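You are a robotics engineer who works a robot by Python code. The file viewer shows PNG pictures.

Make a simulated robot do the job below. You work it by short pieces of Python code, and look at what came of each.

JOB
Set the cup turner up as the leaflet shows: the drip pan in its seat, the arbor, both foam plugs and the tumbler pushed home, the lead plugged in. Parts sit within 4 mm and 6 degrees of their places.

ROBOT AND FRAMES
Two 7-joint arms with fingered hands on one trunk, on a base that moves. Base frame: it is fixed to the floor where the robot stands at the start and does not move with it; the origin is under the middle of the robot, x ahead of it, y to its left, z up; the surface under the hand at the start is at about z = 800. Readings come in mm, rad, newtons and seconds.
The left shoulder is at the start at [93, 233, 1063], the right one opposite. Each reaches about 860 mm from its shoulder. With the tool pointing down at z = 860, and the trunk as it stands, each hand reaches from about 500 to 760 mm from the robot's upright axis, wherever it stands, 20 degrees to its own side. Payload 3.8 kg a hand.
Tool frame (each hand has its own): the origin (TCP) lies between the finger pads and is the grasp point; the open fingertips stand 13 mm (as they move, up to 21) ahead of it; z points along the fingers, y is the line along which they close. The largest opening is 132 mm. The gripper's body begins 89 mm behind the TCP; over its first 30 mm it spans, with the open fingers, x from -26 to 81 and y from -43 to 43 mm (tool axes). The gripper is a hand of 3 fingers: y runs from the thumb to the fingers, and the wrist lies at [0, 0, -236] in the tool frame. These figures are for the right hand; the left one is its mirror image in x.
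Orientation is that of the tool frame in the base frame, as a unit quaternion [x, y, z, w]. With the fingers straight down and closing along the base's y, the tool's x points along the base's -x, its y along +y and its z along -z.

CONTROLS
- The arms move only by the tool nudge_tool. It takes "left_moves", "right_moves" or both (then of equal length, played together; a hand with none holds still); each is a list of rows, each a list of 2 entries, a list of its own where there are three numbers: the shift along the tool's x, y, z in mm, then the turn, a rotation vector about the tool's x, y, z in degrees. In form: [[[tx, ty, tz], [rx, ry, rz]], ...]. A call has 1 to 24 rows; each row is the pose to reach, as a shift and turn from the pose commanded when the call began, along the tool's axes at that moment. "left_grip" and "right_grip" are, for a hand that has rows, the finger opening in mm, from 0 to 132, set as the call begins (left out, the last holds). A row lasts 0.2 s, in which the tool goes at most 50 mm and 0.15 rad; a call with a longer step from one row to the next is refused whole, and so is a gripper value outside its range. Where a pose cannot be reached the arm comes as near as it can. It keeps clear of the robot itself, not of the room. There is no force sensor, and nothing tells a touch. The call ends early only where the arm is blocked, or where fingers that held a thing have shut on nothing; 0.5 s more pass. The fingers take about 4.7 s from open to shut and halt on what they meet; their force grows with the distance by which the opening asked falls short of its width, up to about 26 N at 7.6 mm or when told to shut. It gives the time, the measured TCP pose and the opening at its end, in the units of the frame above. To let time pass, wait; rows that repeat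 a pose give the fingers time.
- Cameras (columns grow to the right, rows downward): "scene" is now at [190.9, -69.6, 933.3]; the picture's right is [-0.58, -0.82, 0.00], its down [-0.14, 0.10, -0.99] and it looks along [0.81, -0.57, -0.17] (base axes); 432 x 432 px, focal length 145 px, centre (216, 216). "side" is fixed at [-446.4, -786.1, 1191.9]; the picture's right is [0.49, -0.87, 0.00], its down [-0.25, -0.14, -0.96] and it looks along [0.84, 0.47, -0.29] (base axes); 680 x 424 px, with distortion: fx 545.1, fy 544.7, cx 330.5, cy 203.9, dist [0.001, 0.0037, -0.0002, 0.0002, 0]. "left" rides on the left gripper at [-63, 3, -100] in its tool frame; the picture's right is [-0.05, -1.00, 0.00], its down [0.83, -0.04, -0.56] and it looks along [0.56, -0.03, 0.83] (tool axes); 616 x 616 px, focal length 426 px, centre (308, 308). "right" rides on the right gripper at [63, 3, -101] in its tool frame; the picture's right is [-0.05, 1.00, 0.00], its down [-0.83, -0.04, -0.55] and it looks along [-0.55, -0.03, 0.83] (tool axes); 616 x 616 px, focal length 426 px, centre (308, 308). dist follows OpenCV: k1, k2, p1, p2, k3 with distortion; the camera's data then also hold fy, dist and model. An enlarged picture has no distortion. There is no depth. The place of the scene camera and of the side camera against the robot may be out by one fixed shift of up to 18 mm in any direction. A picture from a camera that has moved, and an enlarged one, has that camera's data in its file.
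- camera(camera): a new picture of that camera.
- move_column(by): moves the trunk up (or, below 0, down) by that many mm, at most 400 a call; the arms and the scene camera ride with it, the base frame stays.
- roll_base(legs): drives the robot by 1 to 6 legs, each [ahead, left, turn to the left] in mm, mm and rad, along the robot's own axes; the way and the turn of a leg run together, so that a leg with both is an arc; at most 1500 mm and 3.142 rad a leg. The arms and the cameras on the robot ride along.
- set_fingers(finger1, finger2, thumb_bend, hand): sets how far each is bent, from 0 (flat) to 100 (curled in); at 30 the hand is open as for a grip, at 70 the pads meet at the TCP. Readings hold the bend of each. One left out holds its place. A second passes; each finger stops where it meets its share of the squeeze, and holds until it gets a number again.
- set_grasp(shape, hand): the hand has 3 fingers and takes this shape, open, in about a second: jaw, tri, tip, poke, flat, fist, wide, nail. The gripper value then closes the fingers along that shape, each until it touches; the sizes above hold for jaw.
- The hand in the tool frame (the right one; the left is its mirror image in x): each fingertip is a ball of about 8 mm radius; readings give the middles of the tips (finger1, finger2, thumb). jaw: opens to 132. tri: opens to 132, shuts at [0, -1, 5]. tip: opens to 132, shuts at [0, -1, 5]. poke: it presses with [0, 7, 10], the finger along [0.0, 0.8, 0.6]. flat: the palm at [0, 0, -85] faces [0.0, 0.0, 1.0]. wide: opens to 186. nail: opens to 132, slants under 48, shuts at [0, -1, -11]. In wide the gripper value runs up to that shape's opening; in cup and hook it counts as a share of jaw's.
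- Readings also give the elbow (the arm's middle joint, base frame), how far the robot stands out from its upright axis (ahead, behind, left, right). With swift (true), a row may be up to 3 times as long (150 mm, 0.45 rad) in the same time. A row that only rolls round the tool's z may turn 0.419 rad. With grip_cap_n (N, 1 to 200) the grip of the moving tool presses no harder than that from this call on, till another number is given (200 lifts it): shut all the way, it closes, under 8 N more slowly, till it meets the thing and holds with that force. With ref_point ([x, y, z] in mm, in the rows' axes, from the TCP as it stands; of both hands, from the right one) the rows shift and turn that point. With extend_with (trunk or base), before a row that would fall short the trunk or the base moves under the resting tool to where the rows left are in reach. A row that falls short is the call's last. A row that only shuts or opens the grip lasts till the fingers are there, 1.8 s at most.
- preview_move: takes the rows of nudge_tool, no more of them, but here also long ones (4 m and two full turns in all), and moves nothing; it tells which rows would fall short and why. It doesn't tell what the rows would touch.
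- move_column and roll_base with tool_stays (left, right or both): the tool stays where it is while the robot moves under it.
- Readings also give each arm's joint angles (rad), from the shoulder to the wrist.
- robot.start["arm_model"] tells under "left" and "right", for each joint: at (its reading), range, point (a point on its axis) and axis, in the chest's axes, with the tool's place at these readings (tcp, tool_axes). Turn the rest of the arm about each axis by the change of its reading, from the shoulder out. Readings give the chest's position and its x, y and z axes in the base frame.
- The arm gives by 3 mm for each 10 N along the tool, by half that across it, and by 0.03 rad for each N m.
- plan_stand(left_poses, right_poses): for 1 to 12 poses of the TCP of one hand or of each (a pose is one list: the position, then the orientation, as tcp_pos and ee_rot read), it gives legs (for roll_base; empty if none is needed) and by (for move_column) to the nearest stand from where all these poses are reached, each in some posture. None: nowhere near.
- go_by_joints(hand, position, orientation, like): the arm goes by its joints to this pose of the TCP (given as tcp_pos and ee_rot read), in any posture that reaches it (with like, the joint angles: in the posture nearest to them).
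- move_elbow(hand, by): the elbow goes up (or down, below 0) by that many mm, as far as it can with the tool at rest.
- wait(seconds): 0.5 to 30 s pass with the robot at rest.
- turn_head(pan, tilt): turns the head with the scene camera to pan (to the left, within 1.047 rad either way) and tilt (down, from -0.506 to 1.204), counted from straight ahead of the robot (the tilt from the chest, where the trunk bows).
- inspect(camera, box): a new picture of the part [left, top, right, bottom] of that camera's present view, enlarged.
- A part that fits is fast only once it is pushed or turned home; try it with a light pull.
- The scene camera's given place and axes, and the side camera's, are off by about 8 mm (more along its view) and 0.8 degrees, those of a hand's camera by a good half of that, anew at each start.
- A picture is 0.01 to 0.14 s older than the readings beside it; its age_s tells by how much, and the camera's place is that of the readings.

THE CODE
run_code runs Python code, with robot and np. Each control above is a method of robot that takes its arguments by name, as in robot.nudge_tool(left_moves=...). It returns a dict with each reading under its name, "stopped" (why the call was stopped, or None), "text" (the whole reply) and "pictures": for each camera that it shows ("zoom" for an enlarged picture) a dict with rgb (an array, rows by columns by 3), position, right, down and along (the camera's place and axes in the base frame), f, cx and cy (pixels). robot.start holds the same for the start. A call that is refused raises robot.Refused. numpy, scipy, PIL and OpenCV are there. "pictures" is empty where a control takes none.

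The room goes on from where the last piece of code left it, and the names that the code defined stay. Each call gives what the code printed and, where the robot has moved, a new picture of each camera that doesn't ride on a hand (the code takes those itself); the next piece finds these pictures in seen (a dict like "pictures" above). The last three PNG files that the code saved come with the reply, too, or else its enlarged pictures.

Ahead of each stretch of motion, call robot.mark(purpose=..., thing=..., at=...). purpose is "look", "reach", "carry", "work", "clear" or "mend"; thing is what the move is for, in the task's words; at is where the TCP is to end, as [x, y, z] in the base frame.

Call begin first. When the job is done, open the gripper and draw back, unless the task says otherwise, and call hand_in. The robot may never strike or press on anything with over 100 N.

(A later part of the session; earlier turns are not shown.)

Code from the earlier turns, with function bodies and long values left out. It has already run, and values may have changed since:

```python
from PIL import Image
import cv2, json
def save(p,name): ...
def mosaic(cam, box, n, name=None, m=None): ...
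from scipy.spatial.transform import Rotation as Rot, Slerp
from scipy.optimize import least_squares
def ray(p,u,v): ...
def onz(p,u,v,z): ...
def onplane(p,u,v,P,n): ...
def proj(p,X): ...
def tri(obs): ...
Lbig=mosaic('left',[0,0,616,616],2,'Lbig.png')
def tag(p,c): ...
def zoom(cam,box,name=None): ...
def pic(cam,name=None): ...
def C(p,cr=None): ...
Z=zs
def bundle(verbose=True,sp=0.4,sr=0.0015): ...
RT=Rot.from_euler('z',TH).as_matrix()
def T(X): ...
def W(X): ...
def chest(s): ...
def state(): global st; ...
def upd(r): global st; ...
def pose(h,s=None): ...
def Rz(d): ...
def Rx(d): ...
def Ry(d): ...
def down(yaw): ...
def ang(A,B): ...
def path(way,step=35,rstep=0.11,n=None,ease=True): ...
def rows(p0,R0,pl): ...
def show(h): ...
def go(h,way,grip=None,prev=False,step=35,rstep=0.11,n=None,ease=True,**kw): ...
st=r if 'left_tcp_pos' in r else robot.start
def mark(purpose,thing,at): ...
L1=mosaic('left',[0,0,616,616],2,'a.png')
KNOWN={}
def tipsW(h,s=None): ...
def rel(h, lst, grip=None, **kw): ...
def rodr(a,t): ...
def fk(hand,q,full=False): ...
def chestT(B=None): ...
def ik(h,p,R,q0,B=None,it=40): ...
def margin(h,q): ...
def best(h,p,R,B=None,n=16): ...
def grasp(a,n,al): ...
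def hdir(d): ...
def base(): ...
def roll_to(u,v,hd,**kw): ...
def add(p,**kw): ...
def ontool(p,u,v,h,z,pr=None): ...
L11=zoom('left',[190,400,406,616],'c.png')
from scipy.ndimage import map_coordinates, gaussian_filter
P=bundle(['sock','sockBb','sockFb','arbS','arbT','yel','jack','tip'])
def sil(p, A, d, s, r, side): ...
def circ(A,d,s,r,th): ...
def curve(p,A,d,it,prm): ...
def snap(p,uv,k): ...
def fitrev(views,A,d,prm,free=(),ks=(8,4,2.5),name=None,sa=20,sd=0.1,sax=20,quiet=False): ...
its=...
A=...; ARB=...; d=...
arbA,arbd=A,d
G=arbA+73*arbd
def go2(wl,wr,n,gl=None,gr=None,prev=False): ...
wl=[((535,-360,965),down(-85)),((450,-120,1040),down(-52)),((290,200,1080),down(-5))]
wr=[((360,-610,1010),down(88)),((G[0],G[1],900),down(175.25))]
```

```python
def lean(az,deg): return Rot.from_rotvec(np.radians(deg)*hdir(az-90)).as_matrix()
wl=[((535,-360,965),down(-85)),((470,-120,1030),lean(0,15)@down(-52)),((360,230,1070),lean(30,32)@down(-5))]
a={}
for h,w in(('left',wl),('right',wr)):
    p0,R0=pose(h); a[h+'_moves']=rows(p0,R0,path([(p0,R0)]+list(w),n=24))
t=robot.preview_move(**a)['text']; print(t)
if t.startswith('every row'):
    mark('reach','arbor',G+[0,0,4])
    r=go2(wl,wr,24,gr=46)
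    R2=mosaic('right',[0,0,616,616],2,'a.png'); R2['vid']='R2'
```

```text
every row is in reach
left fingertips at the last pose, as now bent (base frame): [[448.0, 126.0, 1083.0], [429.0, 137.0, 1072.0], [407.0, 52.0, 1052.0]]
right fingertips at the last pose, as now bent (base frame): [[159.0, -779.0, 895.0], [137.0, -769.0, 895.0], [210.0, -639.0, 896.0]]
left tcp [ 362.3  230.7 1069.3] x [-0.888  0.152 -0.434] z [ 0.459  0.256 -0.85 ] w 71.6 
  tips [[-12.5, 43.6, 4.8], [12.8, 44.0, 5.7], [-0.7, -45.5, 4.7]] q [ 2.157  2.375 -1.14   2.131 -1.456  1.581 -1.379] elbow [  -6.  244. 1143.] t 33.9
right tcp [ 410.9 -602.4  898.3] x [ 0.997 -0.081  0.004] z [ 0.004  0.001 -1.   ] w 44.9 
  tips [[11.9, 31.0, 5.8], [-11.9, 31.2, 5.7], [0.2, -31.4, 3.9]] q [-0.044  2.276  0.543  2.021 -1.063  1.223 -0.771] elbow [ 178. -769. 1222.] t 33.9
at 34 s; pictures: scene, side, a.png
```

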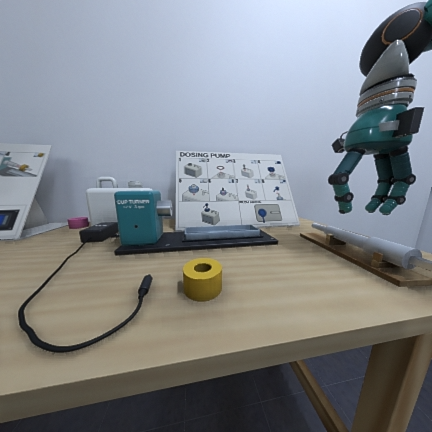

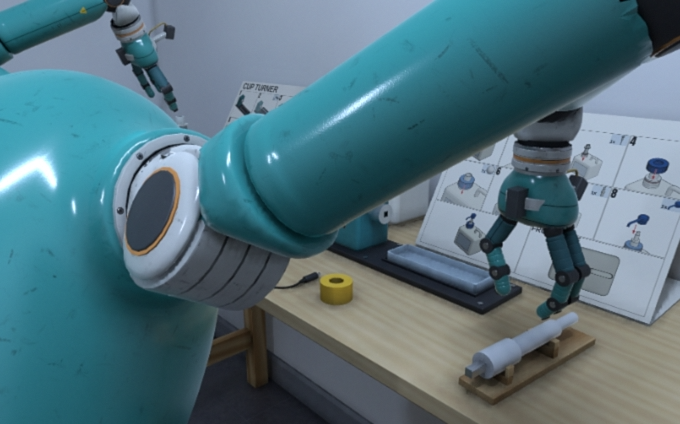

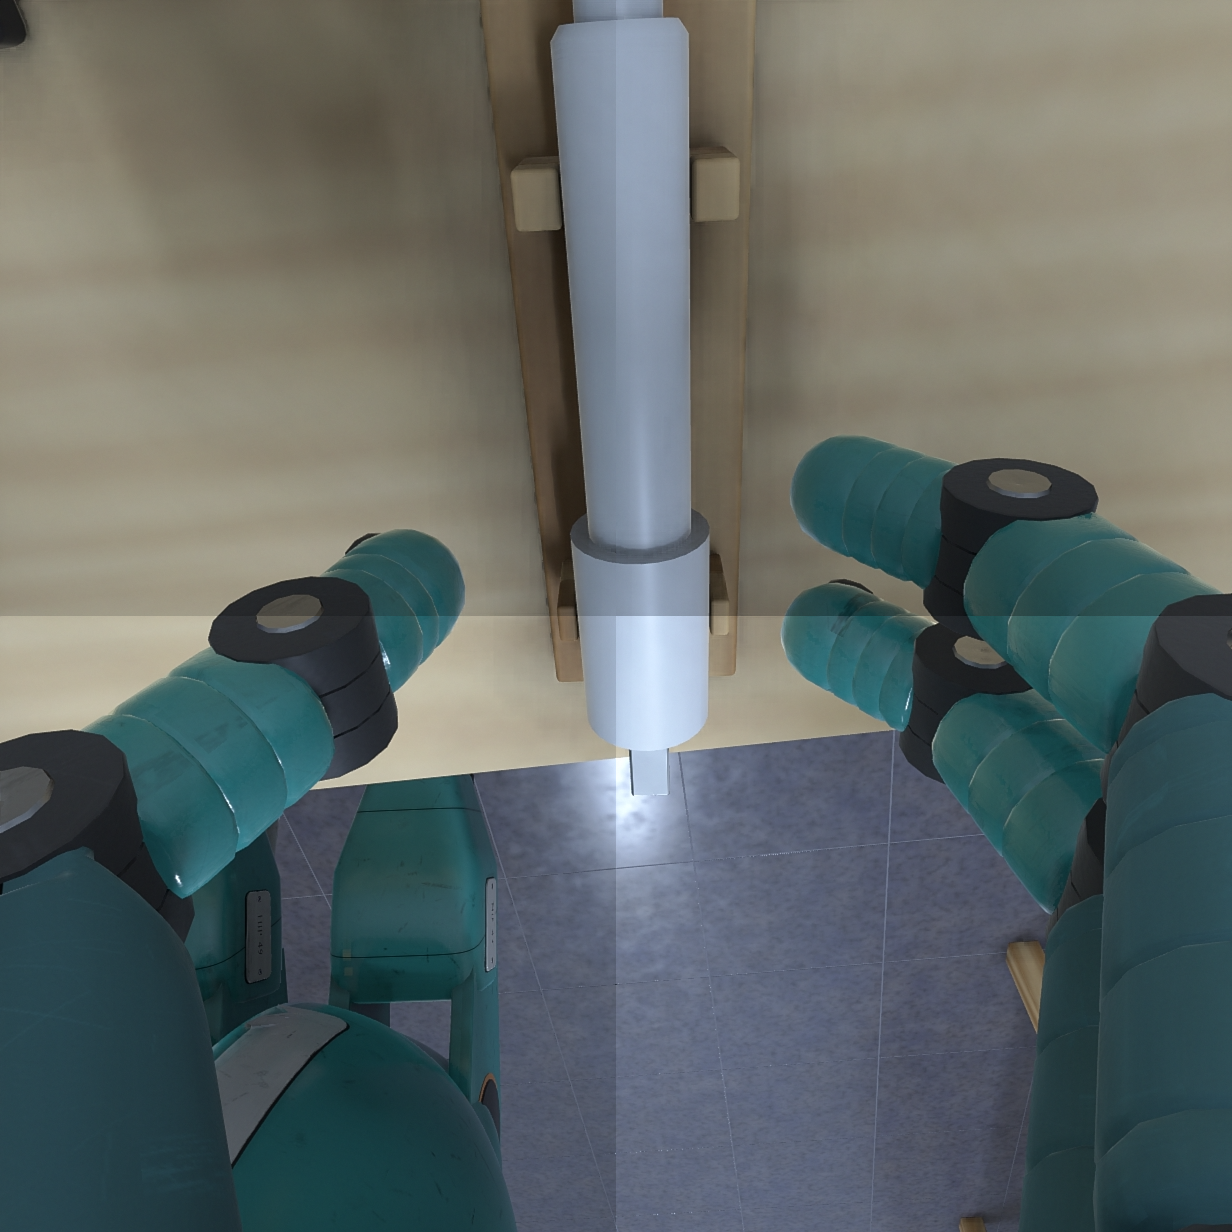

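```python
tw=tipsW('right'); print(proj(C(R2),np.array(tw)))
itsR=[('s',4,46,'r1',sd) for sd in(1,-1)]+[('s',56,130,'r2',sd) for sd in(1,-1)]+[('c',0,'r1',-80,80),('c',50,'r1',-120,120)]
A,d,_=fitrev([(R2,itsR)],arbA,arbd,ARB,ks=(20,10,5,3))
add(R2,arbTT=(650.5,795),r2f1=(845,490),r2f2=(826,630),r2th=(413,585)); add(Z['r1_arb'],arbTT=(337.5,65)); add(Z['d_sq'],arbTT=(143,203))
KNOWN.update(r2f1=tw[0],r2f2=tw[1],r2th=tw[2])
P=bundle(['arbS','arbT','arbTT','r2f1','r2f2','r2th','sock','sockBb','sockFb'],sp=0.6)
A,d,_=fitrev([(R2,itsR)],arbA,arbd,ARB,ks=(20,10,5,3))
A2,d2,_=fitrev([(Z['r1_arb'],its),(Z['s2_arbor'],its),(Z['d_arbor'],its)],arbA,arbd,ARB,ks=(12,6,3))
def intool(h,A,d):
    pt,Rt=pose(h); return (A-pt)@Rt,d@Rt
print(intool('right',A+73*d,d))
```

```text
[[848.162 497.244]
 [834.305 643.035]
 [399.201 598.998]]
A [ 338.35 -599.25  832.91] d [ 0.997 -0.083  0.001] yaw -4.73 pitch 0.03 {}
 res [(14, 0.1), (14, 0.0), (14, 0.2), (14, 0.2), (24, 0.2), (23, 0.3)]
scene [-10.106  -0.739  -6.466] [ 0.465 -0.059  0.037]
side [-0.276  0.706 10.204] [-0.195  0.089  0.35 ]
left [-0.325  0.82   0.304] [ 0.15   0.063 -0.363]
right [0.082 0.216 1.805] [ 0.429 -0.304 -0.089]
shift [ 0.998 -6.235 -3.286] cost 67.11938430663363
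L1 [ 0.278 -0.09   0.252] [-0.004 -0.024  0.029]
L11 [-0.214 -0.002 -0.268] [-0.033 -0.011  0.016]
L2 [ 0.04   0.441 -0.426] [-0.    -0.029 -0.03 ]
L8 [-0.019 -0.023  0.423] [0.019 0.003 0.002]
L9 [ 0.266 -0.301 -0.147] [-0.019 -0.    -0.03 ]
R1 [-0.483 -0.241  0.054] [-0.023  0.023 -0.11 ]
R2 [-0.122  0.057  0.477] [ 0.013  0.004 -0.016]
S2 [-0.306 -0.075  0.126] [-0.049 -0.007 -0.009]
sock [ 542.6 -252.6  884.1] [('sc', 0.5), ('si', 0.4)]
sockBb [ 548.6 -252.3  878.8] [('le', 0.4), ('si', 1.1), ('sc', 1.4)]
sockFb [ 537.8 -252.6  878.8] [('le', 0.3), ('si', 1.1), ('sc', 1.2)]
arbS [ 337.8 -598.3  833.9] [('ri', 0.5), ('si', 1.1), ('sc', 0.7)]
arbT [ 313.1 -596.1  833.7] [('ri', 0.4), ('si', 0.5)]
arbTT [ 313.  -596.2  838.7] [('ri', 0.6), ('ri', 0.6), ('si', 0.9)]
r2f1 [ 420.1 -633.6  892.5] [('ri', 0.2)]
r2f2 [ 396.9 -631.2  892. ] [('ri', 0.4)]
r2th [ 414.  -572.   893.9] [('ri', 0.3)]
A [ 338.24 -598.55  834.75] d [ 0.997 -0.083  0.003] yaw -4.77 pitch 0.15 {}
 res [(14, 0.2), (14, 0.0), (14, 0.2), (14, 0.3), (24, 0.2), (23, 0.3)]
A [ 337.81 -598.27  833.61] d [ 0.997 -0.083  0.003] yaw -4.78 pitch 0.16 {}
 res [(14, 0.5), (14, 0.8), (14, 0.5), (14, 0.6), (14, 0.8), (13, 0.2), (21, 0.6), (14, 0.2), (10, 0.5), (14, 0.2), (11, 0.3), (14, 0.2), (14, 0.2), (20, 0.4), (11, 0.0), (14, 0.0), (12, 0.1), (14, 0.0), (10, 2.0), (14, 0.5), (22, 0.5)]
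(array([ 0.048,  2.282, 63.359]), array([1.   , 0.003, 0.001]))
at 34 s; pictures: none, as the robot has not moved
```

```python
arbA,arbd=(A+A2)/2,d
r=go('right',[((410.8,-605,838.8),down(175.25))],grip=34,step=20)
R3=mosaic('right',[154,154,462,616],2,'a.png',m=3); R3['vid']='R3'
Z['d_g']=zoom('side',[460,310,573,381],'b.png')
itsR2=[('s',4,46,'r1',sd) for sd in(1,-1)]+[('s',56,95,'r2',sd) for sd in(1,-1)]+[('c',0,'r1',-80,80),('c',50,'r1',-100,100)]
A,d,_=fitrev([(R3,itsR2)],arbA,arbd,ARB,ks=(40,20,10,4))
print(intool('right',A+73*d,d))
print(proj(C(Z['d_g']),np.array(tipsW('right'))))
```

```text
right tcp [ 412.1 -604.5  839.3] x [ 0.997 -0.083  0.002] z [ 0.002  0.    -1.   ] w 33.7 
  tips [[11.9, 25.2, 4.9], [-11.5, 24.6, 5.3], [0.3, -25.7, 3.9]] q [-0.208  2.314  0.524  2.049 -1.152  1.044 -0.74 ] elbow [ 196. -762. 1217.] t 35.4
A [ 337.95 -598.71  834.22] d [ 0.997 -0.083 -0.001] yaw -4.78 pitch -0.08 {}
 res [(14, 0.5), (14, 0.3), (14, 0.2), (14, 0.2), (24, 0.3), (24, 0.5)]
(array([-1.363,  0.411,  5.184]), array([1.   , 0.   , 0.003]))
[[529.522 234.859]
 [455.811 275.015]
 [276.228 141.107]]
at 35 s; pictures: scene, side, a.png, b.png
```

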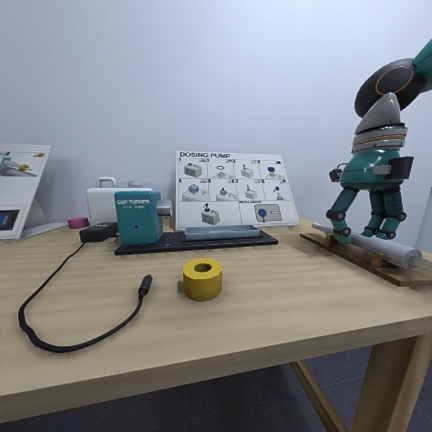

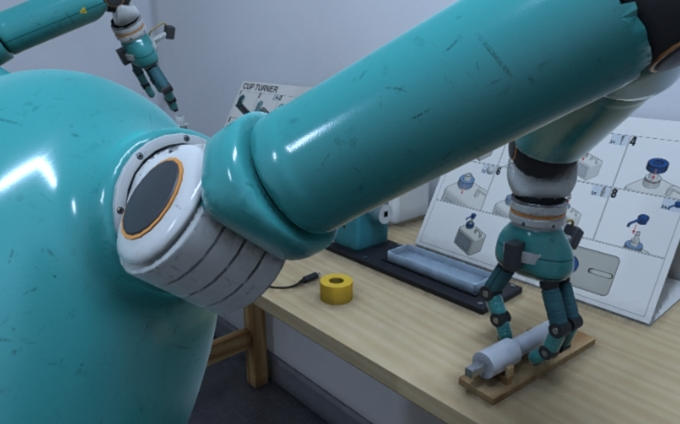

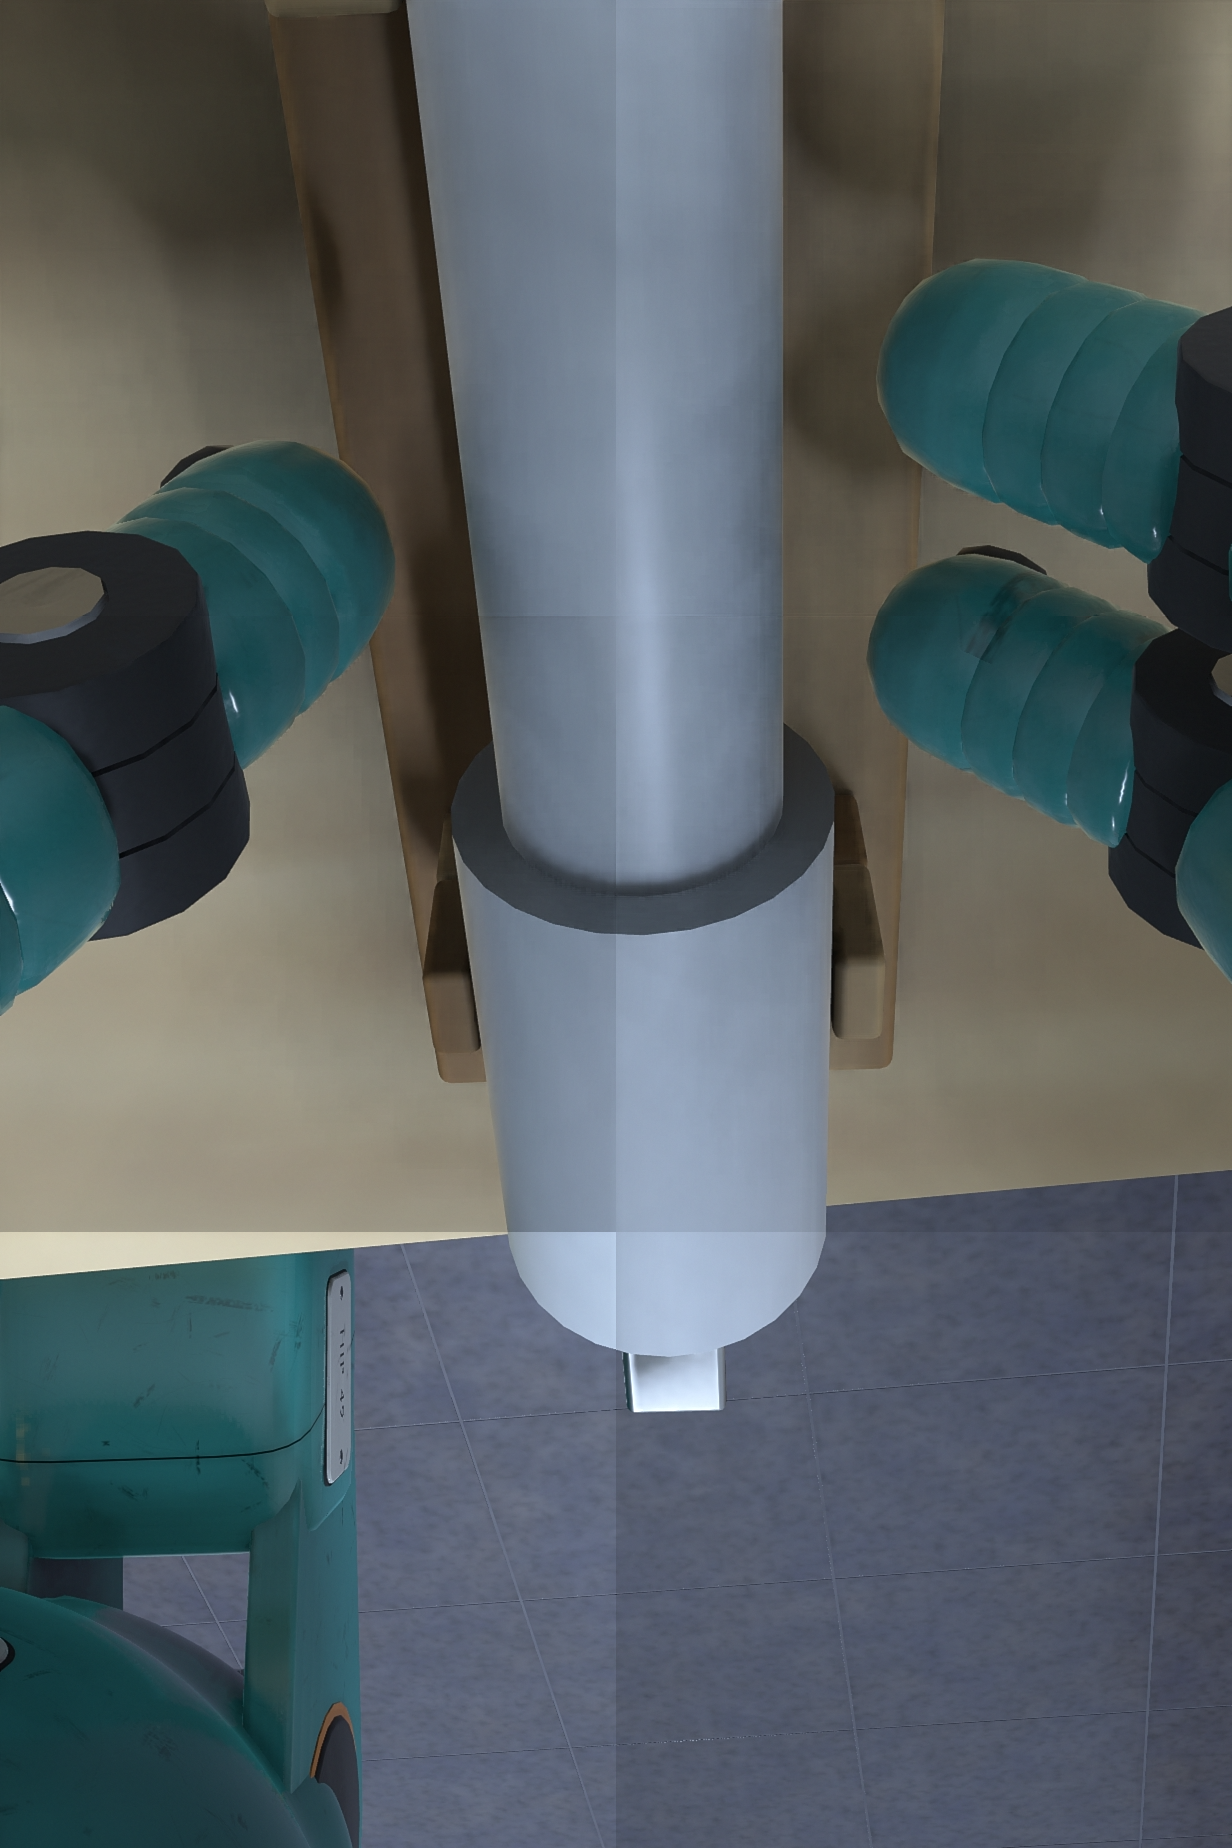

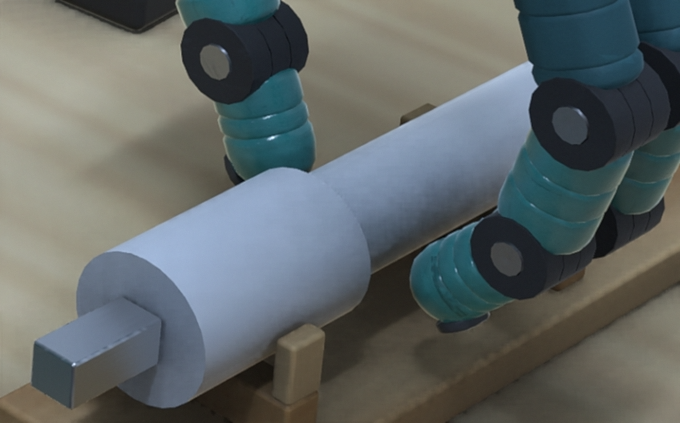

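```python
r=rel('right',[(0,-0.3,-0.8)]*6,grip=15.5,grip_cap_n=200)
def arbfit(name=None):
    global arbT_A,arbT_d
    p=zoom('right',[150,200,470,520],name); pt,Rt=pose('right')
    A,d,_=fitrev([(p,itsR2)],pt+Rt@arbT_A,Rt@arbT_d,ARB,ks=(20,10,5,3))
    arbT_A,arbT_d=intool('right',A,d); print('in tool',arbT_A,arbT_d,'at grip',arbT_A+73*arbT_d); return p
arbT_A,arbT_d=intool('right',A,d)
p=arbfit('a.png')
if 16.5<st['right_gripper_width']<23 and abs((arbT_A+73*arbT_d)[2]-4.5)<2.5:
    mark('carry','arbor',(543,-326,888))
    r=rel('right',[(0,0,3),(0,0,10),(0,0,18),(0,0,26)])
    p=arbfit('b.png')
Z['d_g']=zoom('side',[455,305,568,376],'c.png')
```

```text
right tcp [ 412.  -604.4  838.8] x [ 0.997 -0.083  0.004] z [ 0.004  0.001 -1.   ] w 18.3 
  tips [[12.0, 14.7, 5.1], [-11.8, 15.5, 5.3], [-0.3, -19.1, 4.1]] q [-0.208  2.314  0.524  2.049 -1.152  1.042 -0.738] elbow [ 202. -765. 1217.] t 37.3
A [ 338.3  -597.87  834.68] d [ 0.997 -0.081 -0.001] yaw -4.67 pitch -0.07 {}
 res [(13, 0.3), (14, 0.2), (12, 0.7), (11, 0.2), (24, 0.1), (23, 0.2)]
in tool [-74.044  -0.382   3.833] [ 1.    -0.002  0.005] at grip [-1.045 -0.493  4.205]
right tcp [ 412.3 -605.1  865.9] x [ 0.997 -0.083  0.003] z [ 0.004  0.003 -1.   ] w 18.3 
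  tips [[12.0, 14.7, 5.1], [-11.8, 15.5, 5.3], [-0.3, -19.1, 4.1]] q [-0.134  2.286  0.534  2.039 -1.115  1.129 -0.756] elbow [ 190. -770. 1216.] t 38.5
A [ 337.94 -597.93  860.56] d [ 0.997 -0.08   0.006] yaw -4.60 pitch 0.36 {}
 res [(13, 0.2), (13, 0.2), (12, 0.9), (11, 0.4), (24, 0.2), (24, 0.3)]
in tool [-74.7    -0.916   5.083] [ 1.    -0.003 -0.003] at grip [-1.7   -1.116  4.882]
at 38 s; pictures: scene, side, a.png, b.png, c.png
```

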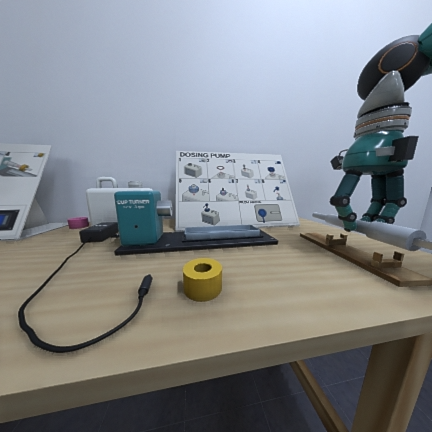

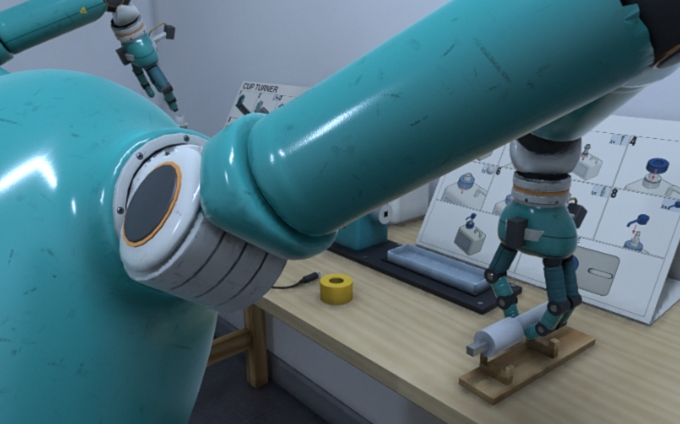

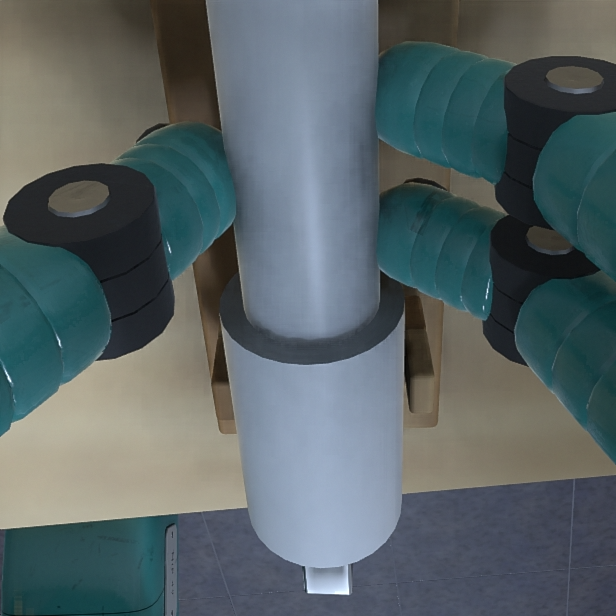

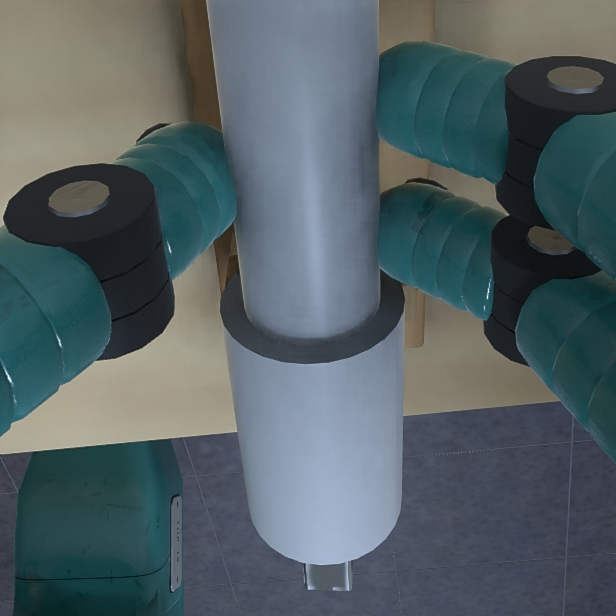

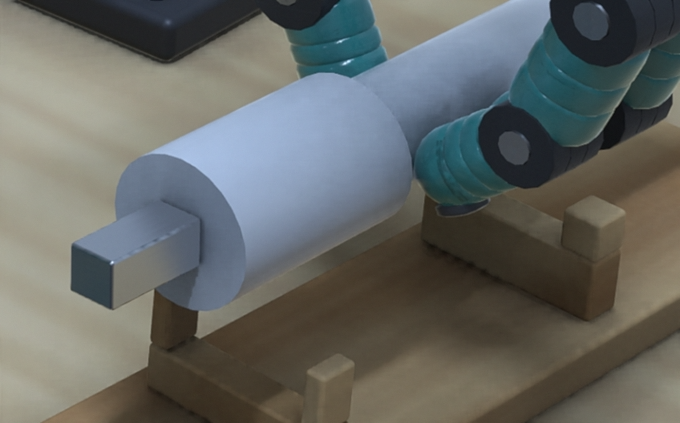

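```python
def curve(p,A,d,it,prm):
    g=lambda x: prm[x] if isinstance(x,str) else x
    if it[0]=='s': return sil(p,A,d,np.linspace(it[1],it[2],14),g(it[3]),it[4])
    if it[0]=='e':
        e1=np.array([0,0,1.])-d[2]*d; e1/=np.linalg.norm(e1); e1=rodr(d,np.radians(prm['roll']))@e1; e2=np.cross(d,e1)
        return A+np.linspace(it[1],it[2],12)@np.stack([d,e1,e2])
    return circ(A,d,g(it[1]),g(it[2]),np.linspace(it[3],it[4],24))
def E(a,b): return ('e',np.array(a,float),np.array(b,float),0,1)
ARB['roll']=0.
pt,Rt=pose('right'); A=pt+Rt@arbT_A; d=Rt@arbT_d
sq=[E((-25,-3.5,5),(-25,3.5,5)),E((-25,-3.5,-5),(-25,3.5,-5)),E((-25,5,-3.5),(-25,5,3.5)),E((-25,-5,-3.5),(-25,-5,3.5))]
_,_,pr=fitrev([(Z['d_g'],[('s',4,46,'r1',sd) for sd in(1,-1)]+[('c',0,'r1',0,345)]+sq)],A,d,ARB,free=['roll'],ks=(10,5,3),name='a.png')
pz=zoom('right',[268,440,371,543],'b.png')
itsT=[('s',2,22,'r1',sd) for sd in(1,-1)]+[('c',0,'r1',-80,80),E((-24.8,4.8,-3.5),(-24.8,4.8,3.5))]
_,_,pr=fitrev([(p,itsR2),(pz,itsT)],A,d,ARB,free=['roll'],ks=(10,5,3))
from PIL import Image
Image.open('a.png').resize((1360,846),Image.LANCZOS).save('a2.png')
```

```text
A [ 341.96 -595.31  857.77] d [ 0.997 -0.077  0.008] yaw -4.41 pitch 0.44 {'roll': -3.01}
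 res [(14, 1.2), (13, 0.3), (21, 0.2), (12, 0.3), (12, 1.4), (12, 0.2), (12, 1.2)]
A [ 338.08 -597.91  860.61] d [ 0.997 -0.081  0.008] yaw -4.64 pitch 0.45 {'roll': -3.45}
 res [(13, 0.2), (13, 0.2), (13, 1.2), (11, 0.3), (24, 0.2), (24, 0.2), (6, 0.3), (8, 0.3), (24, 0.3), (12, 0.3)]
at 38 s; pictures: a.png, b.png, a2.png
```

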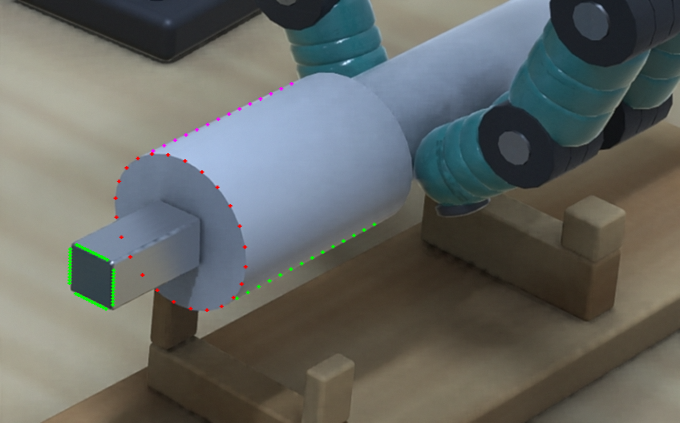

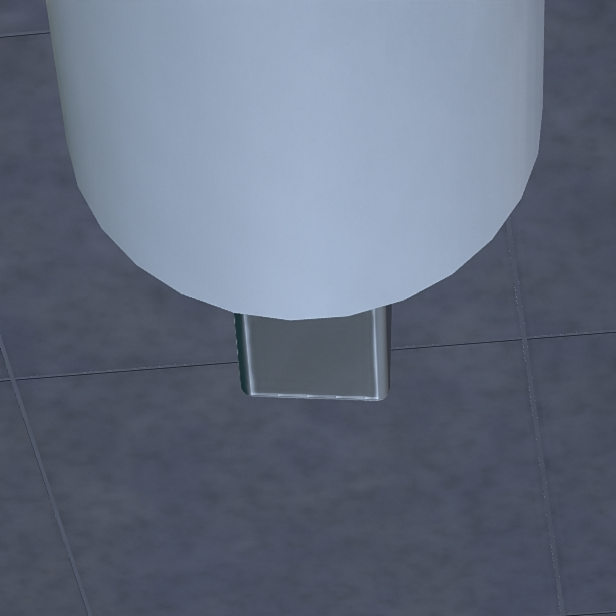

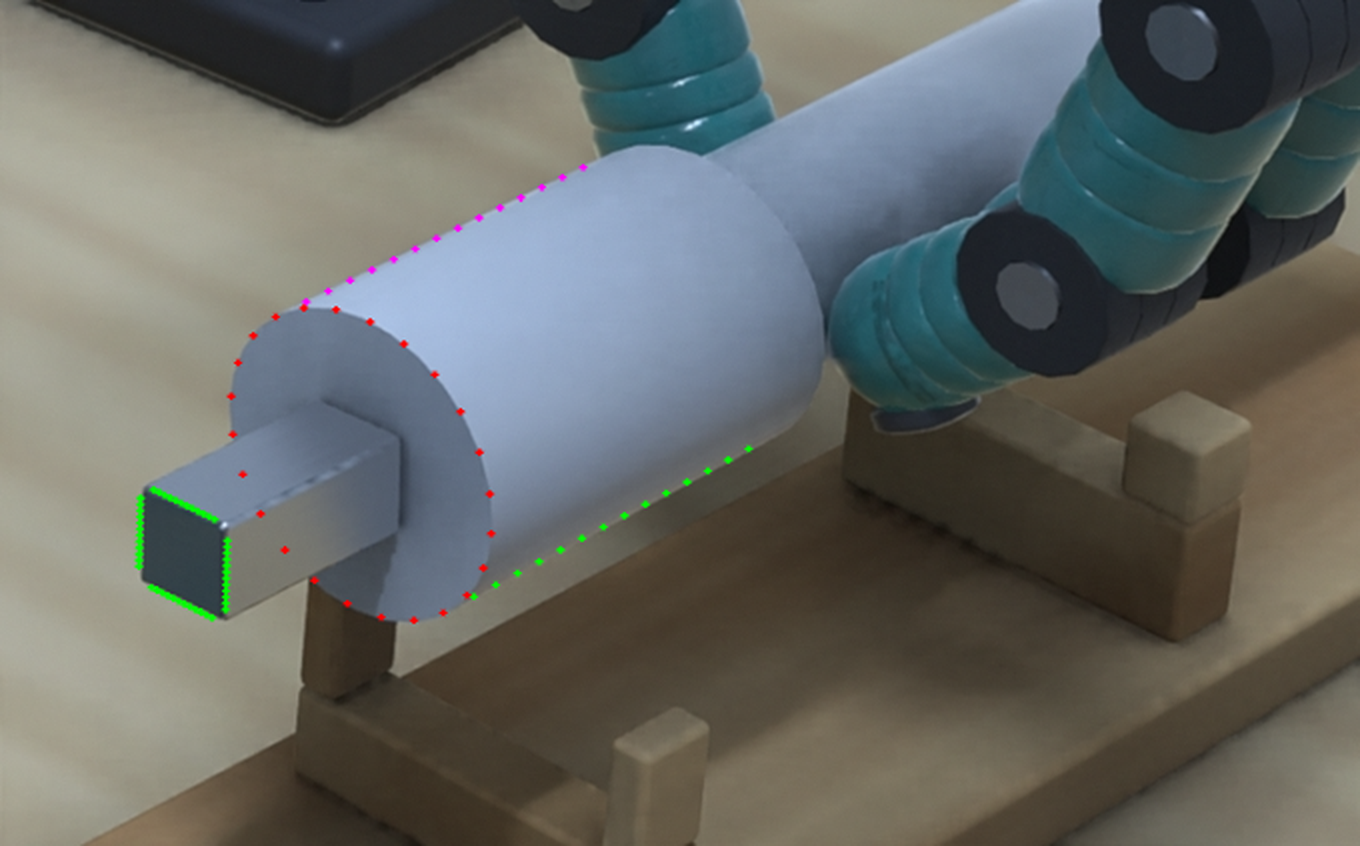

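```python
def frame(d,roll=0):
    d=np.array(d,float); e1=np.array([0,0,1.])-d[2]*d; e1/=np.linalg.norm(e1); e1=rodr(d,np.radians(roll))@e1
    return np.stack([d,e1,np.cross(d,e1)],1)
dT=hdir(-89.5); SOCK=np.array([543.2,-252.4,884.1])
pt,Rt=pose('right')
Rg=frame(dT)@frame(Rt@arbT_d,-3.3).T@Rt
pg=SOCK+33*dT-Rg@arbT_A; print(pg,Rg)
way=[((470,-530,898),down(130)),(pg+45*dT+[-4,0,2],Rz(3)@Rg),(pg,Rg)]
def check(h,way,**kw):
    p0,R0=pose(h); pl=path([(p0,R0)]+list(way),**kw); k=int(np.ceil(len(pl)/24))
    t=robot.preview_move(**{h+'_moves':rows(p0,R0,pl[::-1][::k][::-1])})['text']; print(len(pl),'rows:',t.split('\n')[0]); return t.startswith('every row')
if check('right',way,step=25,rstep=0.1):
    r=go('right',way,step=25,rstep=0.1)
    R4=zoom('right',[150,200,470,520]); R4['vid']='R4'
    R4z=zoom('right',[255,440,385,570],'a.png'); R4z['vid']='R4'
    Z['s4']=mosaic('scene',[148,172,292,244],2,'b.png',m=1); Z['s4']['vid']='S2'
    Z['d_4']=zoom('side',[355,185,468,256],'c.png')
    print(Z['s4']['position'],Z['s2']['position'],Z['s4']['along'],Z['s2']['along'])
```

```text
[ 542.727 -360.119  888.901] [[ 0.006 -0.998  0.06 ]
 [-1.    -0.006  0.003]
 [-0.003 -0.06  -0.998]]
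18 rows: right hand would fall short: row 12, 13, 14, 15, 16, 17, 18 (row 12: joint 2 at its end (1 is at the shoulder); short by 19.0 mm and 0.07 rad; another posture of the arm reaches the last pose; with extend_with the robot looks for a place from which the rows are in reach)
at 38 s; pictures: scene, side
```

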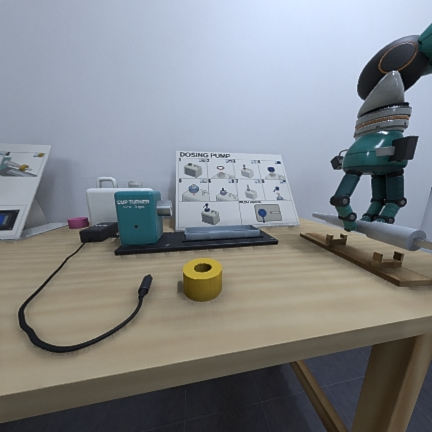

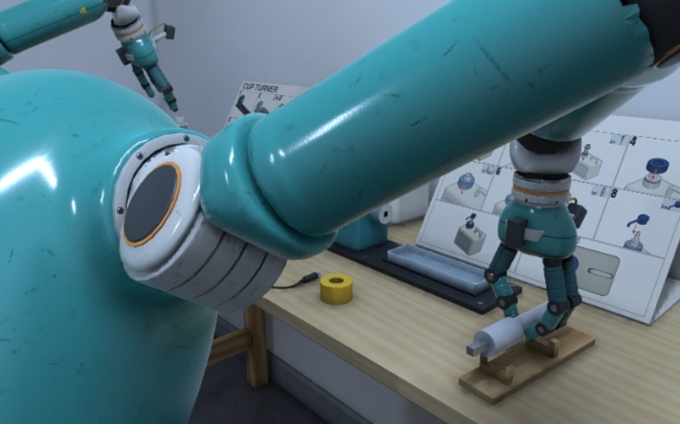

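```python
def selfmotion(h,p,R,q0,B=None,sg=1,n=40,dl=0.12):
    q=np.array(q0,float); out=[]; prev=None
    for i in range(n):
        q,e,pts=ik(h,p,R,q,B)
        if e>3e-3: break
        out.append((q.copy(),pts[3]))
        t,Rt,ps,axs=fk(h,q,True); J=np.vstack([np.cross(axs,t-ps).T/200,axs.T]); v=np.linalg.svd(J)[2][-1]
        if prev is None: v*=sg*np.sign(v[0])
        elif v@prev<0: v=-v
        prev=v; q=q+dl*v
        if margin(h,q)<0: break
    return out
pt,Rt=pose('right'); qn=np.array(st['right_joint angles'])
for q,el in selfmotion('right',pt,Rt,qn)[::3]: print(q.round(2),el.round(0))
o=best('right',way[1][0],way[1][1]); 
for a in o[:4]: print(round(a[0],2),a[1].round(2),a[2].round(0))
print('goal manifold')
for q,el in selfmotion('right',way[1][0],way[1][1],[2.4,0.8,-1.7,1.5,-1.2,1.4,1.1],sg=-1)[::3]: print(q.round(2),el.round(0))
def jpath(h,qa,qb,B=None,n=8):
    cp,cR=chestT(B)
    for s in np.linspace(0,1,n+1):
        t,R,pts,_=fk(h,qa+(np.array(qb)-qa)*s,True); print(round(s,2),(cp+cR@t).round(0),'x',(cR@R)[:,0].round(2),'z',(cR@R)[:,2].round(2),'elbow',(cp+cR@pts[3]).round(0))
qb=ik('right',way[1][0],way[1][1],[2.1,0.8,-1.3,1.5,-1.4,1.5,1.1])[0]; print(qb); jpath('right',qn,qb)
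```

```text
[-0.13  2.28  0.53  2.04 -1.12  1.13 -0.76] [ 189. -770. 1216.]
[ 0.02  2.41  0.31  2.05 -0.99  1.   -0.84] [ 189. -743. 1248.]
0.64 [ 2.33  1.01 -1.69  1.65 -1.28  1.35  1.01] [ 357. -650. 1173.]
0.47 [ 2.5   0.97 -1.94  1.65 -1.14  1.21  0.96] [ 348. -633. 1209.]
0.46 [ 2.51  0.97 -1.96  1.65 -1.13  1.2   0.95] [ 347. -632. 1212.]
0.45 [ 2.09  1.   -1.33  1.65 -1.45  1.56  1.06] [ 368. -661. 1116.]
goal manifold
[ 2.35  1.   -1.72  1.65 -1.26  1.33  1.01] [ 356. -648. 1177.]
[ 2.18  1.01 -1.47  1.65 -1.39  1.47  1.04] [ 364. -658. 1139.]
[ 2.02  0.98 -1.22  1.65 -1.51  1.63  1.06] [ 371. -661. 1098.]
[ 1.86  0.91 -0.98  1.64 -1.64  1.79  1.06] [ 376. -656. 1055.]
[ 1.73  0.81 -0.75  1.64 -1.78  1.95  1.04] [ 378. -640. 1012.]
[ 2.09   0.996 -1.337  1.648 -1.452  1.557  1.056]
0.0 [ 413. -604.  865.] x [ 1.   -0.08  0.  ] z [ 0.  0. -1.] elbow [ 190. -768. 1216.]
0.12 [ 429. -657.  886.] x [ 0.89 -0.45  0.06] z [ 0.09  0.05 -0.99] elbow [ 151. -802. 1194.]
0.25 [ 439. -683.  884.] x [ 0.7  -0.71  0.01] z [ 0.14  0.13 -0.98] elbow [ 133. -827. 1153.]
0.38 [ 454. -677.  868.] x [ 0.51 -0.85 -0.12] z [ 0.14  0.22 -0.96] elbow [ 142. -839. 1105.]
0.5 [ 475. -640.  850.] x [ 0.35 -0.9  -0.25] z [ 0.11  0.31 -0.94] elbow [ 175. -835. 1063.]
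0.62 [ 497. -582.  840.] x [ 0.24 -0.91 -0.33] z [ 0.05  0.35 -0.94] elbow [ 226. -814. 1039.]
0.75 [ 516. -515.  844.] x [ 0.17 -0.94 -0.31] z [-0.    0.32 -0.95] elbow [ 284. -775. 1039.]
0.88 [ 528. -452.  861.] x [ 0.12 -0.97 -0.2 ] z [-0.01  0.2  -0.98] elbow [ 335. -723. 1066.]
1.0 [ 539. -405.  891.] x [ 0.06 -1.   -0.  ] z [ 0.06  0.01 -1.  ] elbow [ 368. -661. 1116.]
at 38 s; pictures: none, as the robot has not moved
```

```python
for q,el in selfmotion('right',pt,Rt,qn,sg=-1,n=60)[::3]: print(q.round(2),el.round(0))
print('others'); 
for a in best('right',pt,Rt,n=24): print(round(a[0],2),a[1].round(2),a[2].round(0))
```

```text
[-0.13  2.28  0.53  2.04 -1.12  1.13 -0.76] [ 189. -770. 1216.]
[-0.33  2.2   0.79  2.03 -1.2   1.23 -0.71] [ 189. -785. 1190.]
[-0.55  2.16  1.04  2.02 -1.26  1.3  -0.69] [ 190. -794. 1172.]
[-0.79  2.14  1.3   2.02 -1.31  1.36 -0.67] [ 190. -800. 1156.]
[-1.03  2.13  1.56  2.01 -1.36  1.41 -0.66] [ 191. -804. 1142.]
others
0.37 [ 1.35  1.62 -0.67  2.14 -1.43  1.63 -0.58] [ 206. -822. 1080.]
0.35 [ 1.74  1.7  -1.15  2.16 -1.38  1.49 -0.6 ] [ 202. -818. 1120.]
0.35 [ 1.3   1.59 -0.61  2.14  1.7  -1.65  2.57] [ 207. -822. 1072.]
0.35 [ 1.87  1.71 -1.3   2.16 -1.38  1.45 -0.61] [ 201. -816. 1130.]
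0.35 [ 1.93  1.71 -1.37  2.16 -1.37  1.44 -0.61] [ 201. -815. 1134.]
0.35 [ 1.95  1.71 -1.39  2.16 -1.37  1.44 -0.61] [ 200. -815. 1135.]
0.35 [ 1.95  1.71 -1.39  2.16 -1.37  1.44 -0.61] [ 200. -815. 1135.]
0.35 [ 2.22  1.72 -1.7   2.16 -1.36  1.38 -0.62] [ 199. -811. 1152.]
0.35 [ 2.23  1.72 -1.71  2.16 -1.36  1.38 -0.62] [ 199. -811. 1152.]
0.35 [ 2.07  1.72 -1.52  2.16 -1.37  1.41 -0.61] [ 200. -813. 1142.]
0.35 [ 2.14  1.72 -1.61  2.16 -1.36  1.39 -0.62] [ 200. -812. 1147.]
0.35 [ 2.08  1.72 -1.54  2.16 -1.37  1.41 -0.61] [ 200. -813. 1143.]
0.29 [ 1.21  1.54 -0.48  2.13 -1.47  1.72 -0.57] [ 211. -822. 1053.]
0.21 [ 1.14  1.48 -0.37  2.13 -1.5   1.79 -0.56] [ 214. -820. 1033.]
0.19 [-0.01  2.38  0.35  2.05 -1.02  1.03 -0.82] [ 189. -749. 1241.]
0.13 [ 1.09  1.4  -0.27  2.13 -1.54  1.88 -0.56] [ 219. -815. 1010.]
0.06 [ 2.89  0.1   2.51  2.14 -2.04 -0.93  0.46] [ 295. -387. 1270.]
0.01 [ 0.08  2.56  0.15  2.06  2.31 -0.87  2.18] [ 192. -707. 1278.]
0.0 [ 1.93 -0.3   1.37  2.16 -1.51 -2.    0.26] [ 336. -344.  980.]
0.0 [ 1.93 -0.3   1.36  2.16 -1.51 -2.    0.26] [ 336. -344.  979.]
0.0 [ 1.93 -0.3   1.36  2.16 -1.51 -2.    0.26] [ 336. -344.  979.]
0.0 [ 1.93 -0.3   1.36  2.16  1.63  2.01 -2.88] [ 336. -344.  979.]
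at 38 s; pictures: none, as the robot has not moved
```

```python
def jends(h,qa,qb,ptsT,B=None,n=16):
    cp,cR=chestT(B); out=[];tl=[]
    for s in np.linspace(0,1,n+1):
        t,R=fk(h,qa+(np.array(qb)-qa)*s); out.append([cp+cR@(t+R@np.array(x)) for x in ptsT]); tl.append(np.degrees(np.arccos(-(cR@R)[2,2])))
    return np.array(out),max(tl)
ends=[(-100,0,5),(110,0,5),(0,0,0)]
for pa,ya in [((412,-605,930),175),((420,-600,935),150),((440,-590,935),120)]:
    qa=ik('right',pa,down(ya),qn)[0]
    for pb in [(525,-460,930),(500,-520,930)]:
        for seed in ([1.8,1.0,-0.9,1.7,-1.6,1.8,1.05],[2.1,1,-1.35,1.65,-1.45,1.55,1.05]):
            qb,e,_=ik('right',pb,Rz(6)@Rg,seed); o,tl=jends('right',qa,qb,ends)
            print(pa,ya,pb,qb.round(2),'minz',o[...,2].min(0).round(0),'maxu',o[...,0].max().round(0),'minv',o[:,2,1].min().round(0),'tilt',round(tl))
```

```text
code42:5: RuntimeWarning: invalid value encountered in arccos
  t,R=fk(h,qa+(np.array(qb)-qa)*s); out.append([cp+cR@(t+R@np.array(x)) for x in ptsT]); tl.append(np.degrees(np.arccos(-(cR@R)[2,2])))
Traceback (most recent call last):
  File "code42", line 13, in <module>
    print(pa,ya,pb,qb.round(2),'minz',o[...,2].min(0).round(0),'maxu',o[...,0].max().round(0),'minv',o[:,2,1].min().round(0),'tilt',round(tl))
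                                                                                                                                    ~~~~~^^^^
ValueError: cannot convert float NaN to integer
at 38 s; pictures: none, as the robot has not moved
```

```python
def jends(h,qa,qb,ptsT,B=None,n=16):
    cp,cR=chestT(B); out=[];tl=[]
    for s in np.linspace(0,1,n+1):
        t,R=fk(h,qa+(np.array(qb)-qa)*s); out.append([cp+cR@(t+R@np.array(x)) for x in ptsT]); tl.append(np.degrees(np.arccos(min(1,-(cR@R)[2,2]))))
    return np.array(out),max(tl)
for pa,ya in [((412,-605,930),175),((420,-600,935),150),((440,-590,935),120)]:
    qa=ik('right',pa,down(ya),qn)[0]
    for pb in [(525,-460,930),(500,-520,930)]:
        for seed in ([1.8,1.0,-0.9,1.7,-1.6,1.8,1.05],[2.1,1,-1.35,1.65,-1.45,1.55,1.05]):
            qb,e,_=ik('right',pb,Rz(6)@Rg,seed); o,tl=jends('right',qa,qb,ends)
            print(pa,ya,pb,qb.round(2),'minz',o[...,2].min(0).round(0),'maxu',o[...,0].max().round(0),'minv',o[:,2,1].min().round(0),'tilt',round(tl))
```

```text
(412, -605, 930) 175 (525, -460, 930) [ 1.84  1.06 -0.88  1.72 -1.56  1.86  0.96] minz [912. 866. 895.] maxu 537.0 minv -683.0 tilt 14
(412, -605, 930) 175 (525, -460, 930) [ 2.12  1.17 -1.31  1.73 -1.38  1.61  0.93] minz [918. 859. 895.] maxu 537.0 minv -673.0 tilt 18
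(412, -605, 930) 175 (500, -520, 930) [ 1.75  1.24 -0.81  1.85 -1.5   1.84  0.9 ] minz [917. 886. 907.] maxu 522.0 minv -679.0 tilt 11
(412, -605, 930) 175 (500, -520, 930) [ 2.08  1.36 -1.29  1.86 -1.36  1.6   0.86] minz [919. 878. 905.] maxu 522.0 minv -672.0 tilt 14
(420, -600, 935) 150 (525, -460, 930) [ 1.84  1.06 -0.88  1.72 -1.56  1.86  0.96] minz [914. 866. 897.] maxu 537.0 minv -686.0 tilt 15
(420, -600, 935) 150 (525, -460, 930) [ 2.12  1.17 -1.31  1.73 -1.38  1.61  0.93] minz [920. 860. 897.] maxu 537.0 minv -678.0 tilt 18
(420, -600, 935) 150 (500, -520, 930) [ 1.75  1.24 -0.81  1.85 -1.5   1.84  0.9 ] minz [919. 887. 909.] maxu 515.0 minv -683.0 tilt 11
(420, -600, 935) 150 (500, -520, 930) [ 2.08  1.36 -1.29  1.86 -1.36  1.6   0.86] minz [922. 879. 907.] maxu 515.0 minv -677.0 tilt 14
(440, -590, 935) 120 (525, -460, 930) [ 1.84  1.06 -0.88  1.72 -1.56  1.86  0.96] minz [915. 865. 897.] maxu 537.0 minv -699.0 tilt 15
(440, -590, 935) 120 (525, -460, 930) [ 2.12  1.17 -1.31  1.73 -1.38  1.61  0.93] minz [921. 858. 898.] maxu 537.0 minv -693.0 tilt 19
(440, -590, 935) 120 (500, -520, 930) [ 1.75  1.24 -0.81  1.85 -1.5   1.84  0.9 ] minz [920. 886. 909.] maxu 512.0 minv -694.0 tilt 11
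(440, -590, 935) 120 (500, -520, 930) [ 2.08  1.36 -1.29  1.86 -1.36  1.6   0.86] minz [923. 878. 908.] maxu 512.0 minv -692.0 tilt 15
at 38 s; pictures: none, as the robot has not moved
```

```python
def joints_to(h,p,R,like):
    r=upd(robot.go_by_joints(hand=h,position=W(p).round(2).tolist(),orientation=Rot.from_matrix(RT@R).as_quat().round(5).tolist(),like=[float(a) for a in like])); show(h); return r
r=go('right',[((420,-600,942),down(155))],step=25,rstep=0.1)
pb=(505,-505,935); qb=ik('right',pb,Rz(6)@Rg,[1.85,1.2,-0.95,1.82,-1.5,1.75,0.9])[0]
r=joints_to('right',pb,Rz(6)@Rg,qb)
p=arbfit()
pz=zoom('right',[268,440,371,543],'a.png')
pt,Rt=pose('right')
A,d,pr=fitrev([(p,itsR2),(pz,itsT)],pt+Rt@arbT_A,Rt@arbT_d,ARB,free=['roll'],ks=(10,5,3))
```

```text
right tcp [ 419.8 -600.7  941.5] x [ 0.908 -0.42  -0.003] z [-0.004 -0.002 -1.   ] w 18.2 
  tips [[11.2, 15.7, 5.5], [-11.8, 15.5, 5.3], [-0.3, -19.1, 4.1]] q [ 0.04   2.313  0.543  1.943 -0.97   1.319 -0.468] elbow [ 175. -761. 1235.] t 40.0
Traceback (most recent call last):
  File "code44", line 6, in <module>
    r=joints_to('right',pb,Rz(6)@Rg,qb)
  File "code44", line 3, in joints_to
    r=upd(robot.go_by_joints(hand=h,position=W(p).round(2).tolist(),orientation=Rot.from_matrix(RT@R).as_quat().round(5).tolist(),like=[float(a) for a in like])); show(h); return r
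          ~~~~~~~~~~~~~~~~~~^^^^^^^^^^^^^^^^^^^^^^^^^^^^^^^^^^^^^^^^^^^^^^^^^^^^^^^^^^^^^^^^^^^^^^^^^^^^^^^^^^^^^^^^^^^^^^^^^^^^^^^^^^^^^^^^^^^^^^^^^^^^^^^^^^^^
Refused: it found no way there; nothing moved
at 40 s; pictures: scene, side
```

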